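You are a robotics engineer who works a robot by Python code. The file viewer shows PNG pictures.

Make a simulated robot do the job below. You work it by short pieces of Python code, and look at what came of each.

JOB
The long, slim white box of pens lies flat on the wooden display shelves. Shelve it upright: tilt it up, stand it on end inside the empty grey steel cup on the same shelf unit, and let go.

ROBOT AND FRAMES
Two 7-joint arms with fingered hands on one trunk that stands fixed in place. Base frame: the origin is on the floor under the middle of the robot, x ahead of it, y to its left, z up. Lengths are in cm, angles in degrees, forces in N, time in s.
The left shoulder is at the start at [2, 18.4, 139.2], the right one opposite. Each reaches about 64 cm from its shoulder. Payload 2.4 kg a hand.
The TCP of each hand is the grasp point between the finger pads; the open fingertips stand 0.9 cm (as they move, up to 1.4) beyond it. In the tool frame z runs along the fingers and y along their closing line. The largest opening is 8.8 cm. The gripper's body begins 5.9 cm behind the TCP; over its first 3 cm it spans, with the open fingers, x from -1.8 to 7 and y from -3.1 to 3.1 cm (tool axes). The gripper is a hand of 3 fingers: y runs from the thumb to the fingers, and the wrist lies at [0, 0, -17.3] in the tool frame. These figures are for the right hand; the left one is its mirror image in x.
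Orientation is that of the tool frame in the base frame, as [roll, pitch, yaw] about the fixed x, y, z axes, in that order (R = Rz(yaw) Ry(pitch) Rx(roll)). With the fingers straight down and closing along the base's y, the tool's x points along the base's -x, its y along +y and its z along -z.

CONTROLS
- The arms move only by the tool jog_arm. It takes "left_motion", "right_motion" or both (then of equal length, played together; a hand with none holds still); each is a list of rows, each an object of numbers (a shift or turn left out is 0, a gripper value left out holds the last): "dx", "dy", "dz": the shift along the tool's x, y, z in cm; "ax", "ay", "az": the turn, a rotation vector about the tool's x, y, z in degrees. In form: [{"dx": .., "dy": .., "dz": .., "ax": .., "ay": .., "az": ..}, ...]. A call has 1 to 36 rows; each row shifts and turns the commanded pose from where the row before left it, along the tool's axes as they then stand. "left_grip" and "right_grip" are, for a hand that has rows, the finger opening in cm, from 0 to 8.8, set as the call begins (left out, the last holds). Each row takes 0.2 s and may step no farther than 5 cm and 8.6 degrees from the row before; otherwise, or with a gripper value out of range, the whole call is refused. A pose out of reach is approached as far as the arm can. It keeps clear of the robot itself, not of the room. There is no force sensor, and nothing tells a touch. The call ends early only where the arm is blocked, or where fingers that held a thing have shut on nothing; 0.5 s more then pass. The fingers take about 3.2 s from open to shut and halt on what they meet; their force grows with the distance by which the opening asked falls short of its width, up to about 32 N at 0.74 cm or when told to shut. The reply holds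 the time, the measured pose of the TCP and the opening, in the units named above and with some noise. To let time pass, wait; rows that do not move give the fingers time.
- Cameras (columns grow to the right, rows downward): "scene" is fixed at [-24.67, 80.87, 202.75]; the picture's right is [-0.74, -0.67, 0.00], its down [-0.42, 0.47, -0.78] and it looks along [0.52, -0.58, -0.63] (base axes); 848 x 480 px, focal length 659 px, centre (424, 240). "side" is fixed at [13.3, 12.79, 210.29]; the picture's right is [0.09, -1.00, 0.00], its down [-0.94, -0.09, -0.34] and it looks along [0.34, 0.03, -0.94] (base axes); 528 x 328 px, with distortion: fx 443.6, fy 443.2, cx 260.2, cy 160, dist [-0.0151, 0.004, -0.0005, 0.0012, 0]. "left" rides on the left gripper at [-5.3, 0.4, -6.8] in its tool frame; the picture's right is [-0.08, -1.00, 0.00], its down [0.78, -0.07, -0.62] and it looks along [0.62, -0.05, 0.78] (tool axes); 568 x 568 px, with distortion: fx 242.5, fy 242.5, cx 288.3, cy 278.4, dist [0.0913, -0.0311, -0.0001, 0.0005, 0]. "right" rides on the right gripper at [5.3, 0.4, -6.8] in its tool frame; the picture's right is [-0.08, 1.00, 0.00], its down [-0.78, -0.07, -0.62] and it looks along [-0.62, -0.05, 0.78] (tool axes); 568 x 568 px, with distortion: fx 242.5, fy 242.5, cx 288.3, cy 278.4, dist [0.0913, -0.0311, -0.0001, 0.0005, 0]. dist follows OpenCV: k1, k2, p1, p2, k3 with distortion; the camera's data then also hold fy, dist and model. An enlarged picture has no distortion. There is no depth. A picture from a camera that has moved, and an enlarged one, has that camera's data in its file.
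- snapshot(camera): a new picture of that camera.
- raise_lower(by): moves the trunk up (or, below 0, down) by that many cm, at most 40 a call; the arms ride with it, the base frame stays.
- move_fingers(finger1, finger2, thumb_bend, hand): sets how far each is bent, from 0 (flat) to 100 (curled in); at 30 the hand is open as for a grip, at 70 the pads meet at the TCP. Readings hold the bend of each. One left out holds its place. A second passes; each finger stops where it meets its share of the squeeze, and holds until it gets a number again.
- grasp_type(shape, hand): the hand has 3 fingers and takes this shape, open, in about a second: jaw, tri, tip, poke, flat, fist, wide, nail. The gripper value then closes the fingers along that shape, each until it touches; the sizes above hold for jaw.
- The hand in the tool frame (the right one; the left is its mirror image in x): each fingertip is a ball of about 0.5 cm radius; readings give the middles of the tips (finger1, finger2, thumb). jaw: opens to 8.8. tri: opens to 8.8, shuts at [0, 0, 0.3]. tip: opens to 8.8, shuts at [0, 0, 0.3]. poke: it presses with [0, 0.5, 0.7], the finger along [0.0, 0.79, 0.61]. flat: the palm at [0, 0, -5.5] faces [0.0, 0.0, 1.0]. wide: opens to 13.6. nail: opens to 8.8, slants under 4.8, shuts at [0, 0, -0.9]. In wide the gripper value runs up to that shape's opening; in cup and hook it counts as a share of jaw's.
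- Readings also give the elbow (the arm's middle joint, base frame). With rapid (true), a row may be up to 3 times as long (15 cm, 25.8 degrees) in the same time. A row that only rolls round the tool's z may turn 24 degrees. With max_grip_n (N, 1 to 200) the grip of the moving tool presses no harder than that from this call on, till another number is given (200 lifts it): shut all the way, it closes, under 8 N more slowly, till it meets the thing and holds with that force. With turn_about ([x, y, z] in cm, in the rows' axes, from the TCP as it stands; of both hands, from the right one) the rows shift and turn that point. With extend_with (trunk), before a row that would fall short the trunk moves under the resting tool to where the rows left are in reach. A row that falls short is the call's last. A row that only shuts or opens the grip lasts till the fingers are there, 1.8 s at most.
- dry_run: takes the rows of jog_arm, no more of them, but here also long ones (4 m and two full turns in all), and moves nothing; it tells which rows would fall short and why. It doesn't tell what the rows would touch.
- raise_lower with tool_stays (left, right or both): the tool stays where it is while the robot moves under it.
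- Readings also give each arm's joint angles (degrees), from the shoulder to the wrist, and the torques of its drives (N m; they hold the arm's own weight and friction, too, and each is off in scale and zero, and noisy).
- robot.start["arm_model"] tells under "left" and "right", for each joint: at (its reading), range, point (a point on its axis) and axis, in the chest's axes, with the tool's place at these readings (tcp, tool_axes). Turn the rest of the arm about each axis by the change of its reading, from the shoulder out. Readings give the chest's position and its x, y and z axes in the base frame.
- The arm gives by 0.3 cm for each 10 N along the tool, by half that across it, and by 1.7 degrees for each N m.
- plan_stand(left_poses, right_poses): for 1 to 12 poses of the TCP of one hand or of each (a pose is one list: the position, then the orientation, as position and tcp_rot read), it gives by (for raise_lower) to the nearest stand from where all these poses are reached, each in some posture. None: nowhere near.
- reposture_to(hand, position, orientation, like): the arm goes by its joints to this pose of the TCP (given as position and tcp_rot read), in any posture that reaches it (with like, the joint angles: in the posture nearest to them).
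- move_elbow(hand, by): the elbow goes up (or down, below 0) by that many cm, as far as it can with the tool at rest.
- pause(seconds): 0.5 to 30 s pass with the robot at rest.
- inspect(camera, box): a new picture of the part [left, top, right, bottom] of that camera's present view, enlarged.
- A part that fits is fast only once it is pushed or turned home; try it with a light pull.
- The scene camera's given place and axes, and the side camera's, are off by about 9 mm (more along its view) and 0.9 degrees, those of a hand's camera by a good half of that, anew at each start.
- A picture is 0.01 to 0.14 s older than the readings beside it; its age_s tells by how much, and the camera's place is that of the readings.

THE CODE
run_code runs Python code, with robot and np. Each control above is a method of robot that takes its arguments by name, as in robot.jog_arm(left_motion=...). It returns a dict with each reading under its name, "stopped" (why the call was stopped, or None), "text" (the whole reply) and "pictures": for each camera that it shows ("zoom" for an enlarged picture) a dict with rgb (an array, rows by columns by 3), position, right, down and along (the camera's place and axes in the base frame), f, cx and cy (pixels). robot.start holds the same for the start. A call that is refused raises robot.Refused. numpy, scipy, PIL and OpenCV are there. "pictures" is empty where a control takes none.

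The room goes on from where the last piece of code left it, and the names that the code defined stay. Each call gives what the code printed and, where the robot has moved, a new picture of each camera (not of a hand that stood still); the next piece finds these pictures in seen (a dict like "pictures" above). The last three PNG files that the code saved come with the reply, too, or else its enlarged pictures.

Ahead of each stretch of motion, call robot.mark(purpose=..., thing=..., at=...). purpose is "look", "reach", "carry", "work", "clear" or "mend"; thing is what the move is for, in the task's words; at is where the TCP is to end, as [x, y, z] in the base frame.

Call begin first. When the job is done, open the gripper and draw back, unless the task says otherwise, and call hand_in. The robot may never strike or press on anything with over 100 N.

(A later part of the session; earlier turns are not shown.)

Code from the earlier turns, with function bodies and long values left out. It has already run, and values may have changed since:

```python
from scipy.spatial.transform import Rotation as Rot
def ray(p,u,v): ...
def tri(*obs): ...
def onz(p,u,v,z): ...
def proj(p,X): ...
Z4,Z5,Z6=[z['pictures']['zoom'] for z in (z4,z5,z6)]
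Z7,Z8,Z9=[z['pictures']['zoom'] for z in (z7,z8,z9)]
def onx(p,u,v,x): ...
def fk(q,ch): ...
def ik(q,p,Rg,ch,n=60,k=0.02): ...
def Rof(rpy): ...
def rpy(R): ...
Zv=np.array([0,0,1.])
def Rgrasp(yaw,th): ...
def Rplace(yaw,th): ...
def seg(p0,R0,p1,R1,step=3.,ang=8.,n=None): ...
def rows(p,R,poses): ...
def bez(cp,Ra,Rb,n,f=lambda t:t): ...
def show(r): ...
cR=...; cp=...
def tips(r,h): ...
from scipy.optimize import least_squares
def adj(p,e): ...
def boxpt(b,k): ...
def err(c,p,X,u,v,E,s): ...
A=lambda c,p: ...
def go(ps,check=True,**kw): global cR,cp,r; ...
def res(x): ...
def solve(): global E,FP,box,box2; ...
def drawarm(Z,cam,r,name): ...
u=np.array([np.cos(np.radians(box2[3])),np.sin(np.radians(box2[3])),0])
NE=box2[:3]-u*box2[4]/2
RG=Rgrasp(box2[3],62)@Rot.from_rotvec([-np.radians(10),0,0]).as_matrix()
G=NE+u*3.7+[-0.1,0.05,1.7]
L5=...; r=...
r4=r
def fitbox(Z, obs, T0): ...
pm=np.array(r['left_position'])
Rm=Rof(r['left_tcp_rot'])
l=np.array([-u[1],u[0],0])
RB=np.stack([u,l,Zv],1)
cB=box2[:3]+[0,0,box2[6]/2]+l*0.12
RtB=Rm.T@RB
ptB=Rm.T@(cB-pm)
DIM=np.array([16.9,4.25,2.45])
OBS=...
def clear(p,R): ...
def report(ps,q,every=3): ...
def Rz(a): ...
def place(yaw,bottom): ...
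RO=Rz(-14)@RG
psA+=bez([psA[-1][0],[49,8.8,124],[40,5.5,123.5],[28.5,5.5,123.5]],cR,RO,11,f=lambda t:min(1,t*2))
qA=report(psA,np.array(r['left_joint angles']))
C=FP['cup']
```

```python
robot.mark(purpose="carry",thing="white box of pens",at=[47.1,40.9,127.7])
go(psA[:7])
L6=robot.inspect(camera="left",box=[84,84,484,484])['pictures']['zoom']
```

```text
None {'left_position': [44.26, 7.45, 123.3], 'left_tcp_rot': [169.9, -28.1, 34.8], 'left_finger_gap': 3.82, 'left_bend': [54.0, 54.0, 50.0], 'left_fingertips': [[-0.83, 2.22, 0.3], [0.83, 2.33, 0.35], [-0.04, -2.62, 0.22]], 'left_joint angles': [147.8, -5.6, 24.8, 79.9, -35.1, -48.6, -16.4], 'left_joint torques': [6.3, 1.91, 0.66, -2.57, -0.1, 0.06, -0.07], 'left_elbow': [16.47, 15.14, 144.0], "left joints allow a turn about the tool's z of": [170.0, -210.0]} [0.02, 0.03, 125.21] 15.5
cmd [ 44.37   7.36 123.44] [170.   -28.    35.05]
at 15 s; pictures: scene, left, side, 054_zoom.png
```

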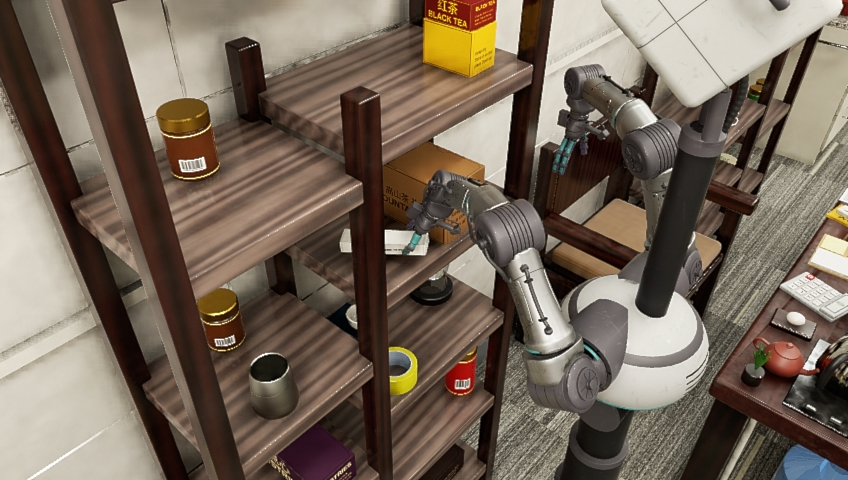

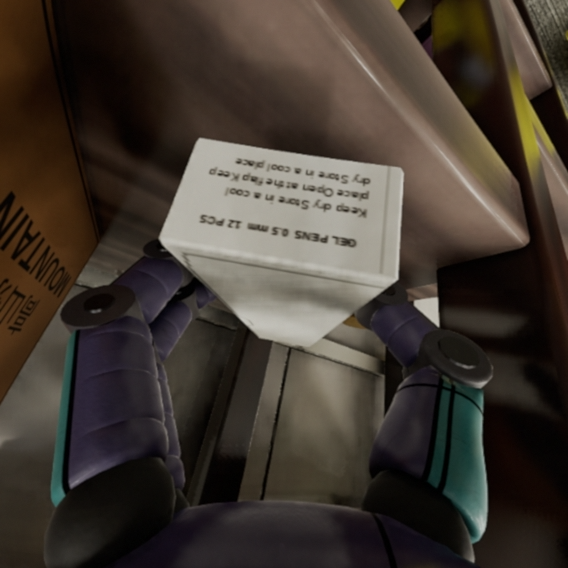

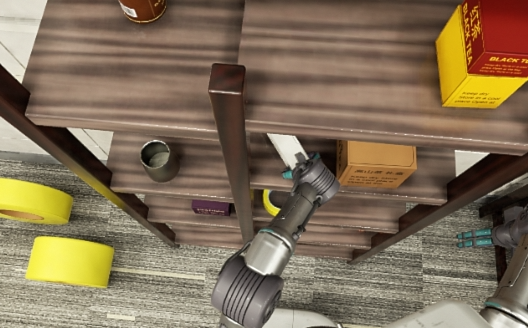

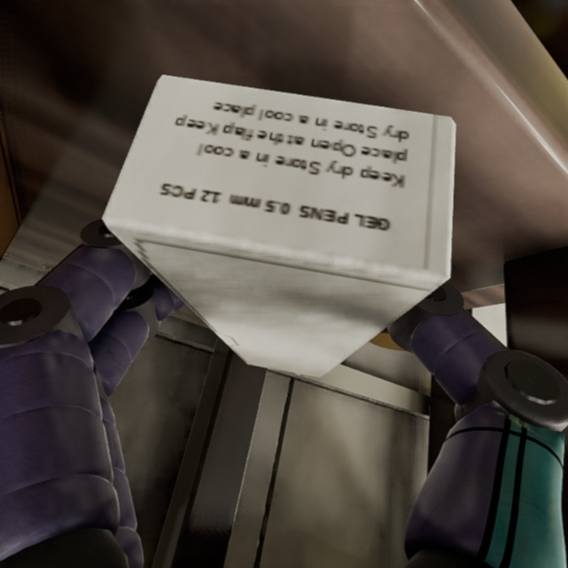

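```python
def corner(k,D): return np.array([.5 if k[0]=='f' else -.5,.5 if k[1]=='l' else -.5,.5 if k[2]=='t' else -.5])*D
def fitbox(obs,r,D=None):
    pm=np.array(r['left_position']);Rm=Rof(r['left_tcp_rot'])
    def f(x):
        Rb=Rm@RtB@Rot.from_rotvec(x[3:6]).as_matrix();c=pm+Rm@(ptB+x[:3]);D=DIM+x[6:]
        return np.concatenate([err(cm,p,c+Rb@corner(k,D),uu,vv,E,.05 if cm=='left' else .15) for cm,p,k,uu,vv in obs]+[x[6:]/.08])
    s=least_squares(f,np.zeros(9));x=s.x
    print('cost',round(s.cost,1),'shift',x[:3].round(2),'rot',np.degrees(x[3:6]).round(1),'dims',(DIM+x[6:]).round(2))
    return ptB+x[:3],RtB@Rot.from_rotvec(x[3:6]).as_matrix()
fitbox([('left',L5,'nrb',165,66),('left',L5,'nlb',452,105),('left',L5,'nrt',103,200),('left',L5,'nlt',451,257),('left',L5,'frt',247,380),('left',L5,'flt',323,395)],r4)
ptB,RtB=fitbox([('left',L6,'nrb',161,73),('left',L6,'nlb',456,117),('left',L6,'nrt',100,221),('left',L6,'nlt',451,282),('left',L6,'frt',247,364),('left',L6,'flt',323,378)],r)
pP,RP=place(-20,[C[0],C[1],114.8]);print(pP,rpy(RP))
psA2=bez([cp,[36,5.3,123.8],[28.3,5.2,123.8]],cR,RO,7,f=lambda t:min(1,3*t))
psB=bez([psA2[-1][0],[25.5,7,123.8],[29.5,25,123],[33,40,128],pP],RO,RP,26,f=lambda t:min(1,t*1.2))
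report(psA2+psB,np.array(r['left_joint angles']))
print(robot.dry_run(left_motion=rows(cp,cR,psA2+psB))['text'])
```

```text
cost 0.1 shift [-0.08  0.07 -0.01] rot [-0.8  0.1 -0.5] dims [16.9   4.26  2.45]
cost 0.6 shift [-0.04 -0.14  0.43] rot [-0.8  3.9 -1. ] dims [16.89  4.3   2.46]
[ 47.07998985  41.14361378 128.08351785] [171.93  57.98 160.77]
0 [ 42.    6.8 123.5] [152.  -5.  27.  87. -36. -47. -12.] st 7 e 0.0 elb [ 15.  15. 145.]
3 [ 35.    5.6 123.7] [164.  -2.  35. 106. -41. -45.   0.] st 6 e 0.0 elb [ 10.  16. 148.]
6 [ 28.3   5.2 123.8] [170.   6.  48. 121. -50. -51.  17.] st 7 e 0.0 elb [  8.  19. 149.]
9 [ 27.5   7.2 123.8] [169.  18.  49. 129. -57. -50.  38.] st 7 e 0.0 elb [  8.  24. 148.]
12 [ 27.6  11.1 123.8] [169.  35.  46. 136. -68. -52.  56.] st 6 e 0.0 elb [  8.  31. 145.]
15 [ 28.4  16.3 124.1] [168.  58.  44. 139. -78. -61.  66.] st 8 e 0.0 elb [  7.  38. 139.]
18 [ 29.8  22.1 124.6] [164.  81.  50. 136. -84. -72.  68.] st 7 e 0.0 elb [  5.  42. 130.]
21 [ 31.8  27.9 125.4] [153.  92.  61. 127. -87. -74.  70.] st 4 e 0.0 elb [  4.  42. 126.]
24 [ 34.6  33.2 126.3] [144.  94.  68. 116. -87. -68.  75.] st 4 e 0.0 elb [  3.  42. 125.]
27 [ 38.3  37.5 127.2] [136.  90.  71. 102. -87. -59.  84.] st 4 e 0.0 elb [  4.  42. 126.]
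30 [ 43.1  40.3 127.9] [129.  79.  71.  83. -79. -53.  78.] st 7 e 0.0 elb [  8.  41. 129.]
32 [ 47.1  41.1 128.1] [124.  69.  71.  66. -70. -50.  69.] st 9 e 0.0 elb [ 12.  40. 131.]
{'post': (2.6, 'box', 3), 'carton': (2.8, 'f', 0), 'board': (2.3, 'box', 8), 'upL': (3.8, 'cam', 31), 'cup': (1.9, 'box', 29)}
every row is in reach
left fingertips at the last pose, as now bent (base frame): [[48.3, 43.2, 128.7], [47.5, 43.5, 127.3], [46.8, 38.6, 127.7]]
at 15 s; pictures: scene, side
```

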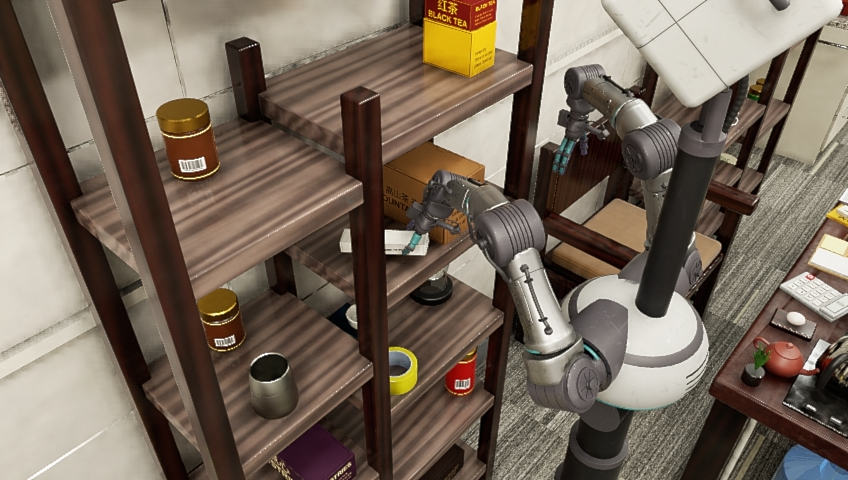

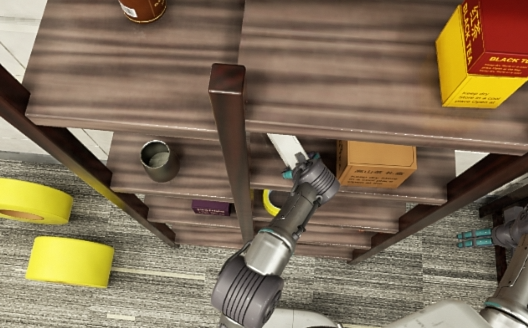

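```python
go((psA2+psB)[:29])
r5=r
L7=robot.inspect(camera="left",box=[84,84,484,484])['pictures']['zoom']
Z16=robot.inspect(camera="scene",box=[200,270,400,430])['pictures']['zoom']
Z17=robot.inspect(camera="side",box=[90,110,220,220])['pictures']['zoom']
```

```text
None {'left_position': [39.73, 38.25, 127.24], 'left_tcp_rot': [171.4, 58.1, 160.1], 'left_finger_gap': 3.82, 'left_bend': [54.0, 54.0, 50.0], 'left_fingertips': [[-0.83, 2.22, 0.3], [0.83, 2.33, 0.35], [-0.04, -2.62, 0.22]], 'left_joint angles': [154.1, 87.1, 49.7, 97.9, -84.9, -54.7, 86.0], 'left_joint torques': [4.08, -5.75, 3.68, -0.41, 0.05, 0.34, -0.04], 'left_elbow': [4.75, 42.37, 127.55], "left joints allow a turn about the tool's z of": [250.0, -80.0]} [0.01, 0.04, 125.2] 21.7
cmd [ 39.77  38.63 127.48] [171.93  57.98 160.77]
at 22 s; pictures: scene, left, side, 060_zoom.png, 061_zoom.png, 062_zoom.png
```

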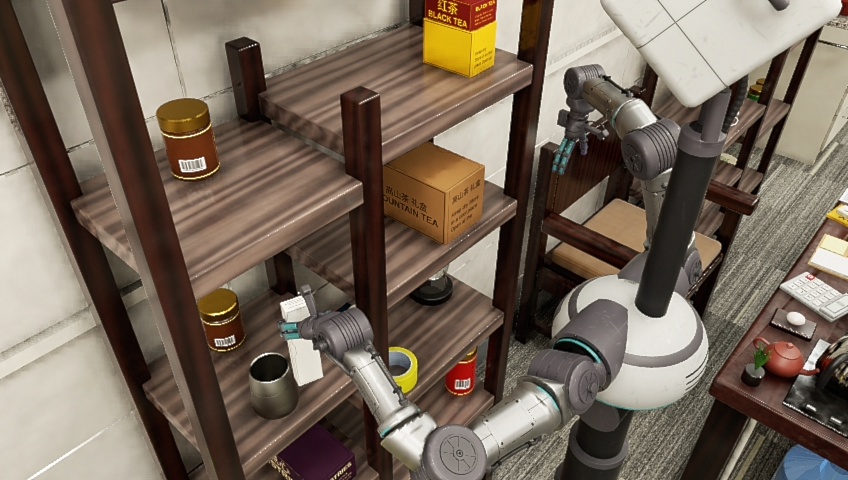

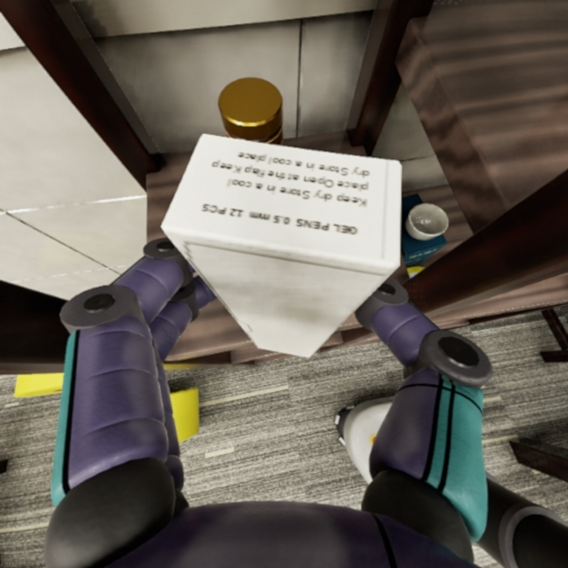

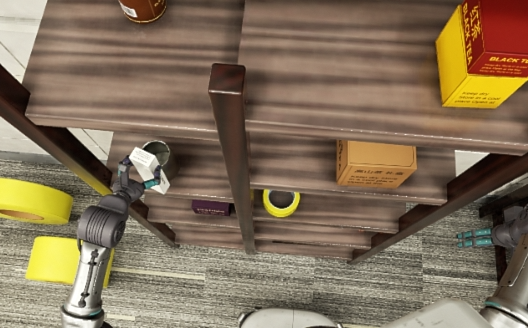

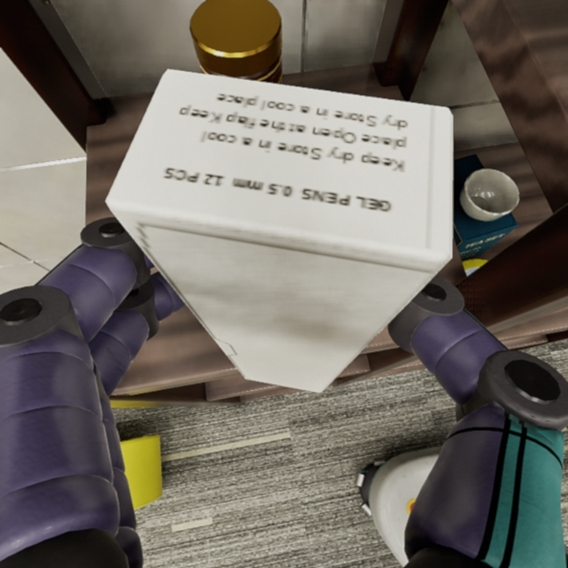

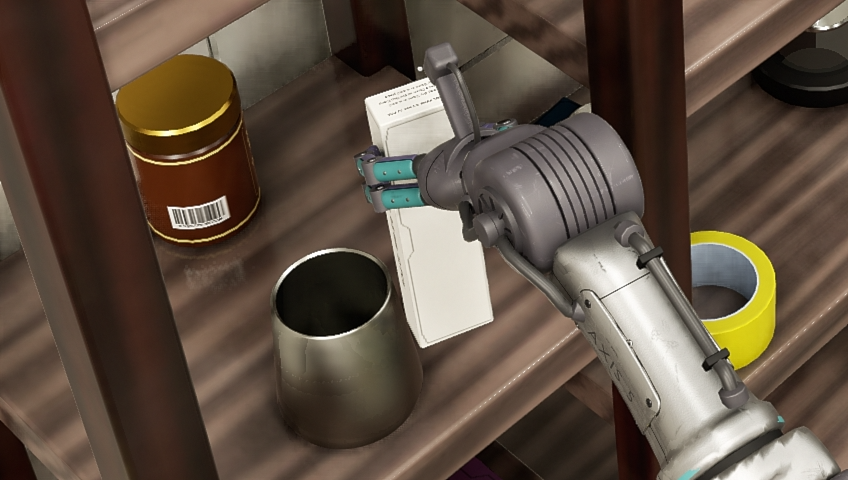

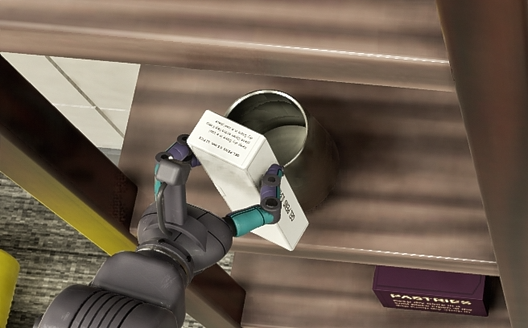

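```python
ptB,RtB=fitbox([('left',L7,'nrb',166,68),('left',L7,'nlb',454,108),('left',L7,'nrt',104,202),('left',L7,'nlt',452,260),('left',L7,'frt',246,378),('left',L7,'flt',322,393)],r)
pm=np.array(r['left_position']);Rm=Rof(r['left_tcp_rot'])
print('axis',(Rm@RtB)[:,0].round(3))
W=lambda k:pm+Rm@(ptB+RtB@corner(k,DIM))
for k in ('nrb','nlb','nrt','nlt','frt','flt','flb','frb'): print(k,W(k).round(2),proj(A('scene',Z16),W(k)).round(),proj(A('side',Z17),W(k)).round())
print('flt',tri((A('scene',Z16),494,320),(A('side',Z17),292,251)))
print('nrb',tri((A('scene',Z16),364,99),(A('side',Z17),207,109)))
print('nrt',tri((A('scene',Z16),381,127),(A('side',Z17),186,141)))
print('cup',tri((A('scene',Z4),374,173),(A('side',Z5),264,140)),C,proj(A('scene',Z16),C),proj(A('side',Z17),C))
```

```text
cost 0.1 shift [ 0.08  0.28 -0.31] rot [ 0.2 -3.4  0.3] dims [16.9   4.27  2.44]
axis [-0.055  0.019 -0.998]
nrb [ 42.    39.76 130.88] [[362. 101.]] [[204. 110.]]
nlb [ 40.52  35.78 130.88] [[438.  76.]] [[260. 137.]]
nrt [ 39.71  40.61 131.02] [[376. 128.]] [[183. 141.]]
nlt [ 38.22  36.63 131.03] [[454. 103.]] [[240. 168.]]
frt [ 38.79  40.94 114.15] [[419. 351.]] [[239. 227.]]
flt [ 37.3   36.96 114.15] [[489. 324.]] [[288. 251.]]
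flb [ 39.59  36.1  114.01] [[474. 297.]] [[304. 223.]]
frb [ 41.08  40.09 114.01] [[405. 323.]] [[256. 200.]]
flt (array([ 37.3 ,  36.59, 114.23]), [0.01, 0.01])
nrb (array([ 42.09,  39.56, 130.86]), [0.0, 0.0])
nrt (array([ 39.68,  40.39, 131.02]), [0.06, 0.06])
cup (array([ 47.24,  40.89, 112.44]), [0.03, 0.03]) [ 47.22300012  40.90196101 112.41965405] [[331.71224496 294.2516144 ]] [[264.03971011 131.5851793 ]]
at 22 s; pictures: none, as the robot has not moved
```

```python
pP,RP=place(-20,[47.22,41.2,113.8])
robot.mark(purpose="carry",thing="white box of pens",at=[round(pP[0],1),round(pP[1],1),116.5])
go(bez([cp,[pP[0]-1.5,pP[1]-.2,128.3],pP],cR,RP,6))
Z18=robot.inspect(camera="scene",box=[210,300,350,410])['pictures']['zoom']
Z19=robot.inspect(camera="side",box=[105,115,205,195])['pictures']['zoom']
L8=robot.inspect(camera="left",box=[200,260,360,420])['pictures']['zoom']
pm=np.array(r['left_position']);Rm=Rof(r['left_tcp_rot'])
print('axis',(Rm@RtB)[:,0].round(3),'bottom',(W('frt')+W('flb'))/2)
for k in ('frt','flt','flb','frb'): print(k,W(k).round(2),proj(A('scene',Z18),W(k)).round(),proj(A('side',Z19),W(k)).round(),proj(A('left',L8),W(k)).round())
```

```text
None {'left_position': [47.37, 41.14, 126.75], 'left_tcp_rot': [171.2, 61.3, 160.0], 'left_finger_gap': 3.82, 'left_bend': [54.0, 54.0, 50.0], 'left_fingertips': [[-0.83, 2.22, 0.3], [0.83, 2.33, 0.35], [-0.04, -2.62, 0.22]], 'left_joint angles': [135.0, 68.9, 50.3, 70.4, -58.8, -38.4, 64.5], 'left_joint torques': [5.86, -4.38, 3.09, -0.33, -0.01, 0.39, 0.02], 'left_elbow': [10.87, 40.15, 131.65], "left joints allow a turn about the tool's z of": [240.0, -180.0]} [-0.0, 0.04, 125.2] 23.5
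cmd [ 47.04  41.18 126.97] [171.37  61.42 160.5 ]
axis [-0.001  0.002 -1.   ] bottom [ 47.52882409  41.18350789 113.57900316]
frt [ 47.12  43.6  113.58] [[321. 317.]] [[212. 151.]] [[201. 312.]]
flt [ 45.64  39.62 113.58] [[423. 280.]] [[277. 181.]] [[382. 348.]]
flb [ 47.94  38.77 113.57] [[404. 240.]] [[298. 145.]] [[398. 243.]]
frb [ 49.42  42.75 113.58] [[303. 276.]] [[234. 115.]] [[225. 210.]]
at 23 s; pictures: scene, left, side, 066_zoom.png, 067_zoom.png, 068_zoom.png
```

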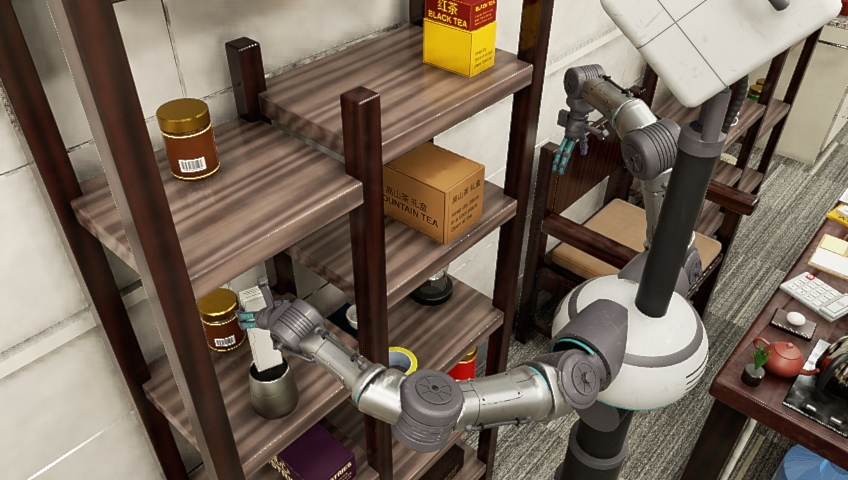

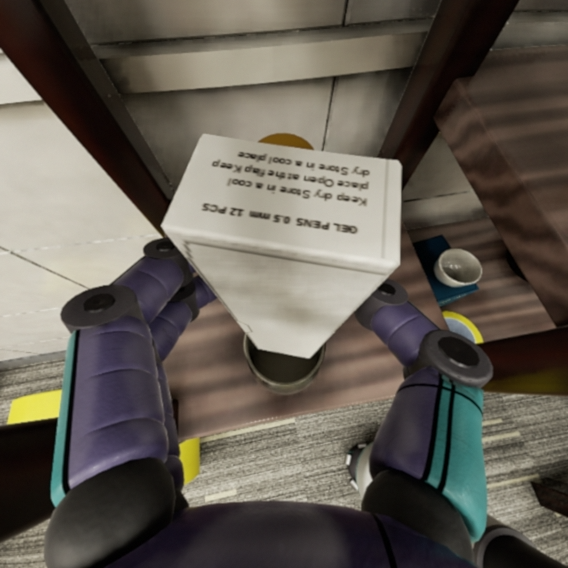

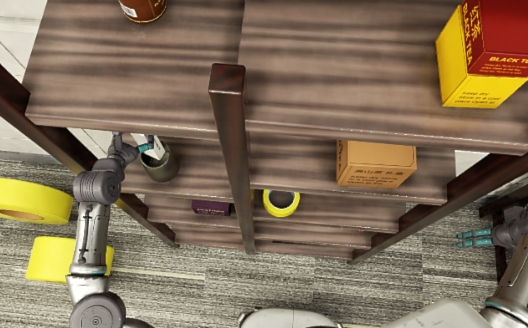

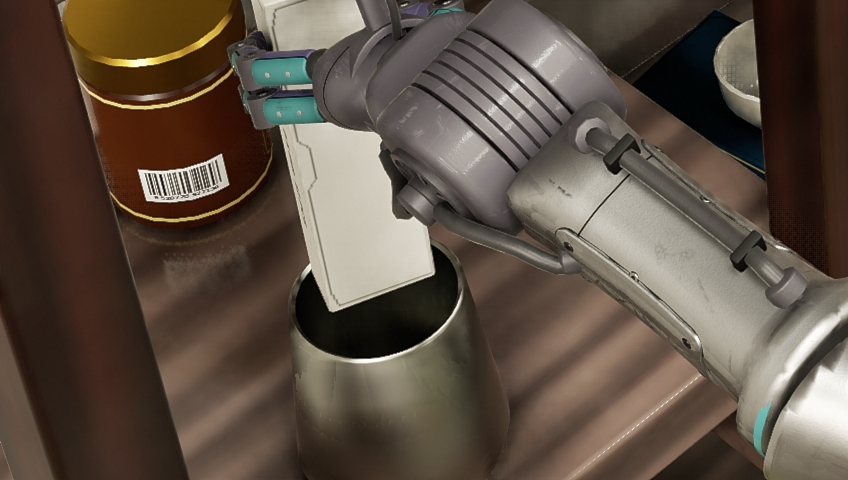

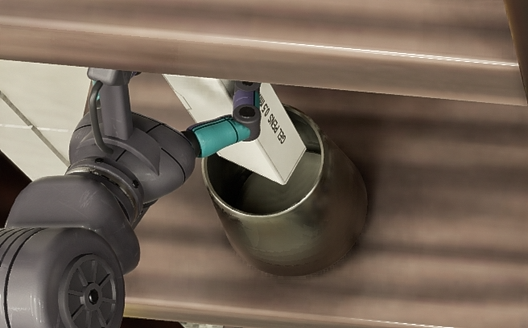

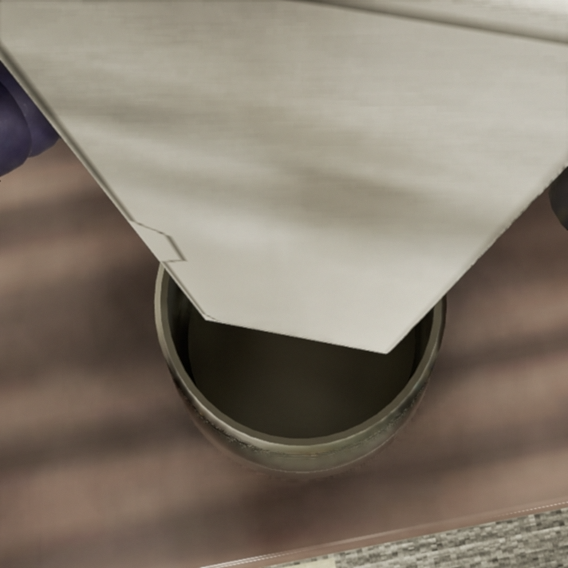

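```python
rim=np.array([onz(A('left',L8),a,b,C[2]) for a,b in [(165,300),(172,350),(200,398),(250,431),(300,439),(350,430),(400,393),(428,342),(435,310)]])
s=least_squares(lambda x:np.linalg.norm(rim[:,:2]-x[:2],axis=1)-x[2],[47,41,3.3]);print('rim by hand cam',s.x.round(2),s.fun.round(2))
print('box by hand cam',onz(A('left',L8),205,320,113.58)-W('frt'),onz(A('left',L8),388,354,113.58)-W('flt'))
print('box by fixed',tri((A('scene',Z18),435,274),(A('side',Z19),284,185))[0]-W('flt'))
# cup floor: far edge of the floor as seen from the side camera, for trial heights
for z in (103,103.5,104,105):
    pts=np.array([onz(A('side',Z5),a,b,z) for a,b in [(244,172),(252,152),(272,137),(297,131),(320,134)]])
    s2=least_squares(lambda x:np.linalg.norm(pts[:,:2]-x[:2],axis=1)-x[2],[47,41,3.3]);print(z,s2.x.round(2),np.linalg.norm(pts[:,:2]-C[:2],axis=1).round(2))
print('cup board',tri((A('scene',Z4),843,152),(A('side',Z8),252,270)))
for x in (40.3,40.6,40.9): print(onx(A('scene',Z4),640,315,x),onx(A('side',Z5),450,307,x),onx(A('left',L8),430,528,x))
```

```text
rim by hand cam [47.34 41.26  3.33] [-0.02  0.01  0.02  0.   -0.03  0.01 -0.01 -0.01  0.02]
box by hand cam [-0.17942288 -0.07189776 -0.00457788] [-0.14120022 -0.10726208  0.00144767]
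box by fixed [-0.21120022 -0.48726208  0.13144767]
103 [48.03 41.2   3.32] [3.7  4.07 4.14 4.1  4.05]
103.5 [47.86 41.07  3.3 ] [3.52 3.85 3.91 3.9  3.9 ]
104 [47.69 40.92  3.3 ] [3.35 3.63 3.69 3.71 3.77]
105 [47.38 40.67  3.26] [3.   3.2  3.25 3.34 3.52]
cup board (array([ 40.84,  22.03, 102.66]), [0.02, 0.02])
[ 40.3   34.24 103.38] [ 40.3   30.04 104.86] [40.3  37.66 98.15]
[ 40.6   34.03 102.92] [ 40.6   30.24 103.67] [ 40.6   37.97 101.04]
[ 40.9   33.81 102.47] [ 40.9   30.43 102.49] [ 40.9   38.29 103.92]
at 23 s; pictures: none, as the robot has not moved
```

```python
base=cp+[0,0.12,0]
ps=[(base-[0,0,d],RP) for d in (0.7,1.6,2.8,4.2,5.6,7.0,8.2,9.1,9.7,10.1,10.35)]
go(ps)
r6=r
L9=robot.inspect(camera="left",box=[84,84,484,484])['pictures']['zoom']
Z20=robot.inspect(camera="scene",box=[210,330,350,435])['pictures']['zoom']
pm=np.array(r['left_position']);Rm=Rof(r['left_tcp_rot'])
print('axis',(Rm@RtB)[:,0].round(3),'bottom',(W('frt')+W('flb'))/2)
```

```text
None {'left_position': [47.24, 41.4, 116.6], 'left_tcp_rot': [171.1, 61.4, 160.1], 'left_finger_gap': 3.82, 'left_bend': [54.0, 54.0, 50.0], 'left_fingertips': [[-0.83, 2.22, 0.3], [0.83, 2.33, 0.35], [-0.04, -2.62, 0.22]], 'left_joint angles': [119.8, 73.5, 49.1, 75.9, -50.9, -21.5, 53.3], 'left_joint torques': [3.61, -3.84, 2.32, -0.4, 0.01, -0.14, -0.03], 'left_elbow': [10.52, 40.68, 127.92], "left joints allow a turn about the tool's z of": [230.0, -200.0]} [-0.02, 0.02, 125.2] 26.0
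cmd [ 47.04  41.3  116.62] [171.37  61.42 160.5 ]
axis [ 0.     0.002 -1.   ] bottom [ 47.42404502  41.44658648 103.42934197]
at 26 s; pictures: scene, left, side, 072_zoom.png, 073_zoom.png
```

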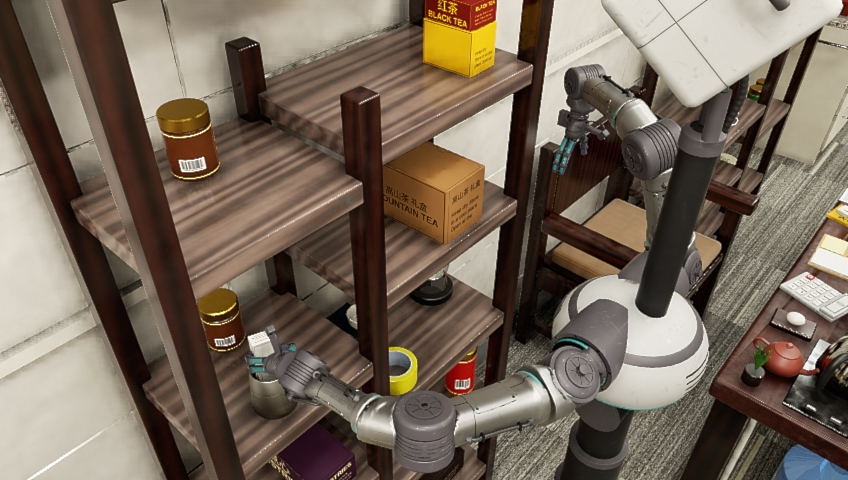

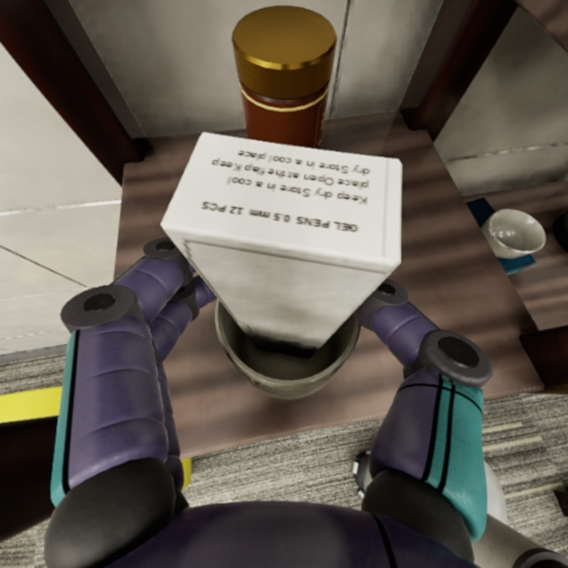

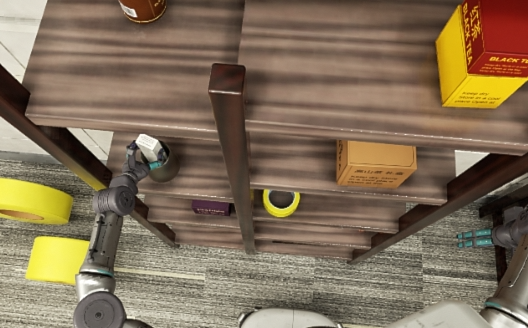

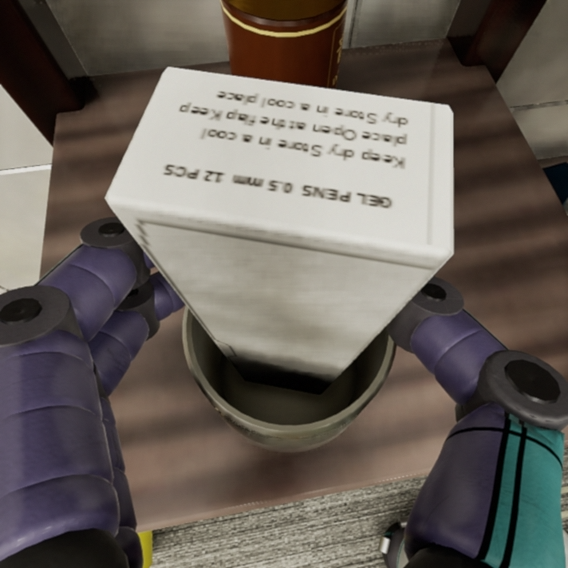

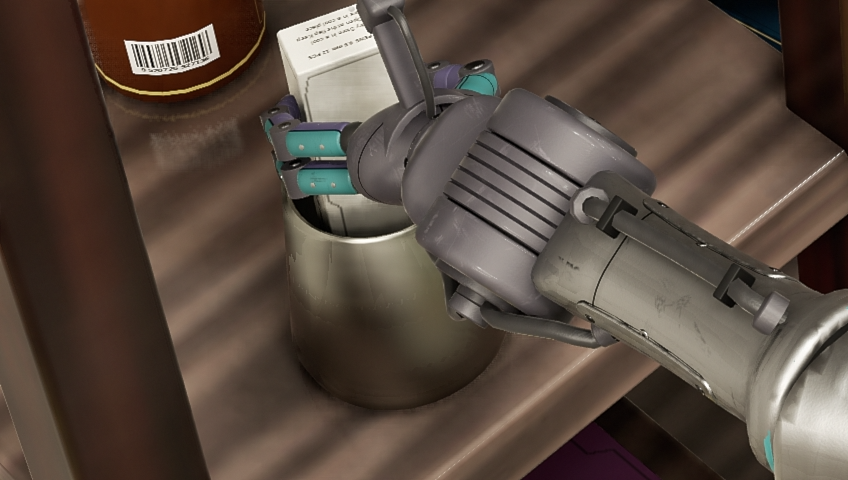

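```python
back=cp+np.array([-15,2,4.5])
robot.mark(purpose="clear",thing="white box of pens",at=back.round(1).tolist())
r=robot.jog_arm(left_motion=[{}],left_grip=8.0);show(r)
if r['stopped'] is None and r['left_finger_gap']>7:
    go(bez([cp,cp-3*cR[:,2],back],cR,cR,7))
Z21=robot.inspect(camera="scene",box=[200,310,360,430])['pictures']['zoom']
Z22=robot.inspect(camera="side",box=[105,120,205,200])['pictures']['zoom']
```

```text
None {'left_position': [47.25, 41.34, 116.54], 'left_tcp_rot': [171.2, 61.3, 160.1], 'left_finger_gap': 7.88, 'left_bend': [34.0, 34.0, 35.0], 'left_fingertips': [[-0.78, 4.49, 0.4], [0.82, 4.48, 0.26], [0.04, -4.61, 0.17]], 'left_joint angles': [119.7, 73.5, 49.1, 75.9, -50.9, -21.5, 53.3], 'left_joint torques': [4.95, -3.37, 2.99, -0.55, 0.03, 0.24, -0.02], 'left_elbow': [10.52, 40.68, 127.92], "left joints allow a turn about the tool's z of": [230.0, -200.0]} [0.01, 0.04, 125.2] 27.8
None {'left_position': [32.03, 43.32, 120.96], 'left_tcp_rot': [171.1, 61.3, 160.1], 'left_finger_gap': 7.9, 'left_bend': [34.0, 34.0, 35.0], 'left_fingertips': [[-0.78, 4.49, 0.4], [0.78, 4.46, 0.45], [0.04, -4.61, 0.17]], 'left_joint angles': [139.0, 114.0, 69.1, 107.4, -85.1, -59.1, 69.2], 'left_joint torques': [0.73, -5.24, 2.96, 0.5, 0.12, 0.2, -0.06], 'left_elbow': [-2.24, 41.21, 118.67], "left joints allow a turn about the tool's z of": [240.0, -100.0]} [-0.0, 0.04, 125.16] 29.7
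cmd [ 32.04  43.3  121.12] [171.37  61.42 160.5 ]
at 30 s; pictures: scene, left, side, 078_zoom.png, 079_zoom.png
```

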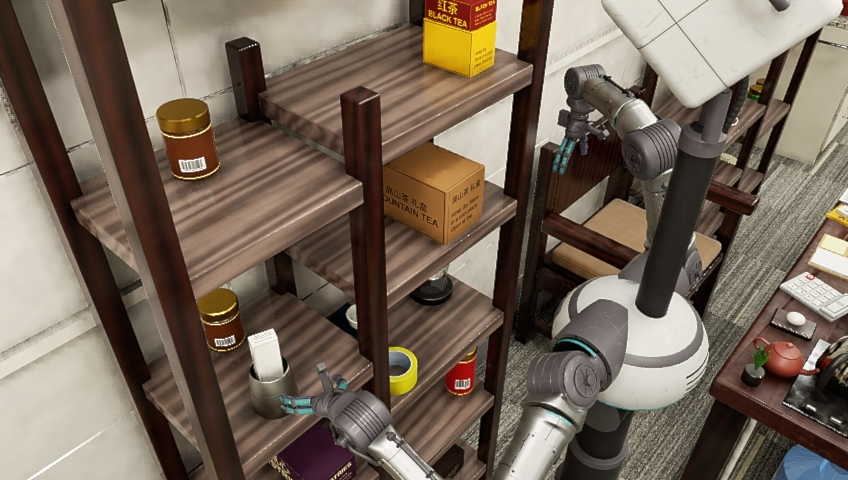

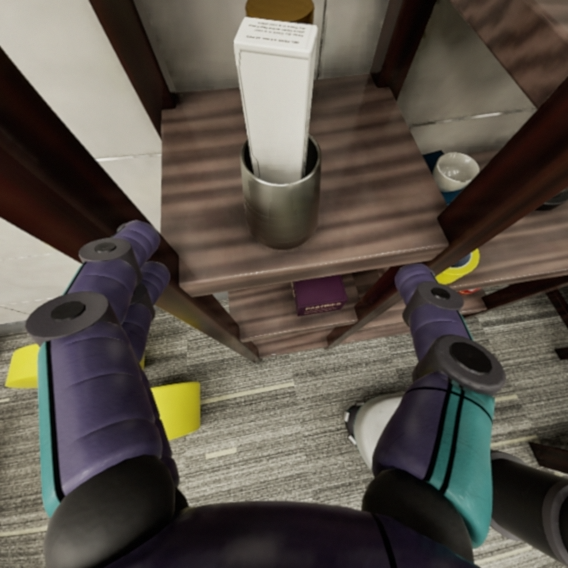

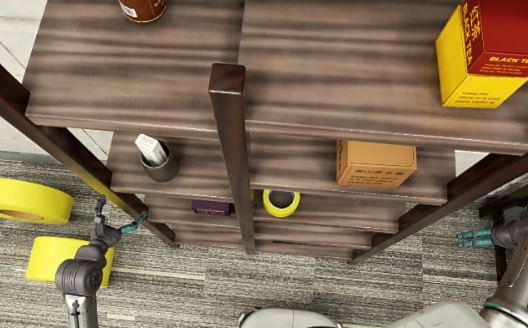

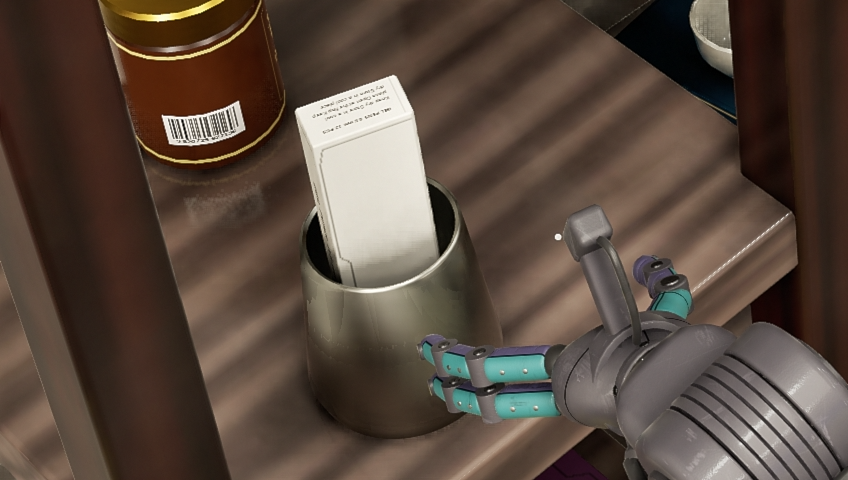

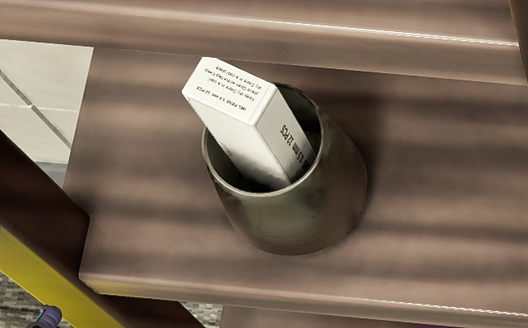

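Request:
hand_in()

```text
Handed in.
```

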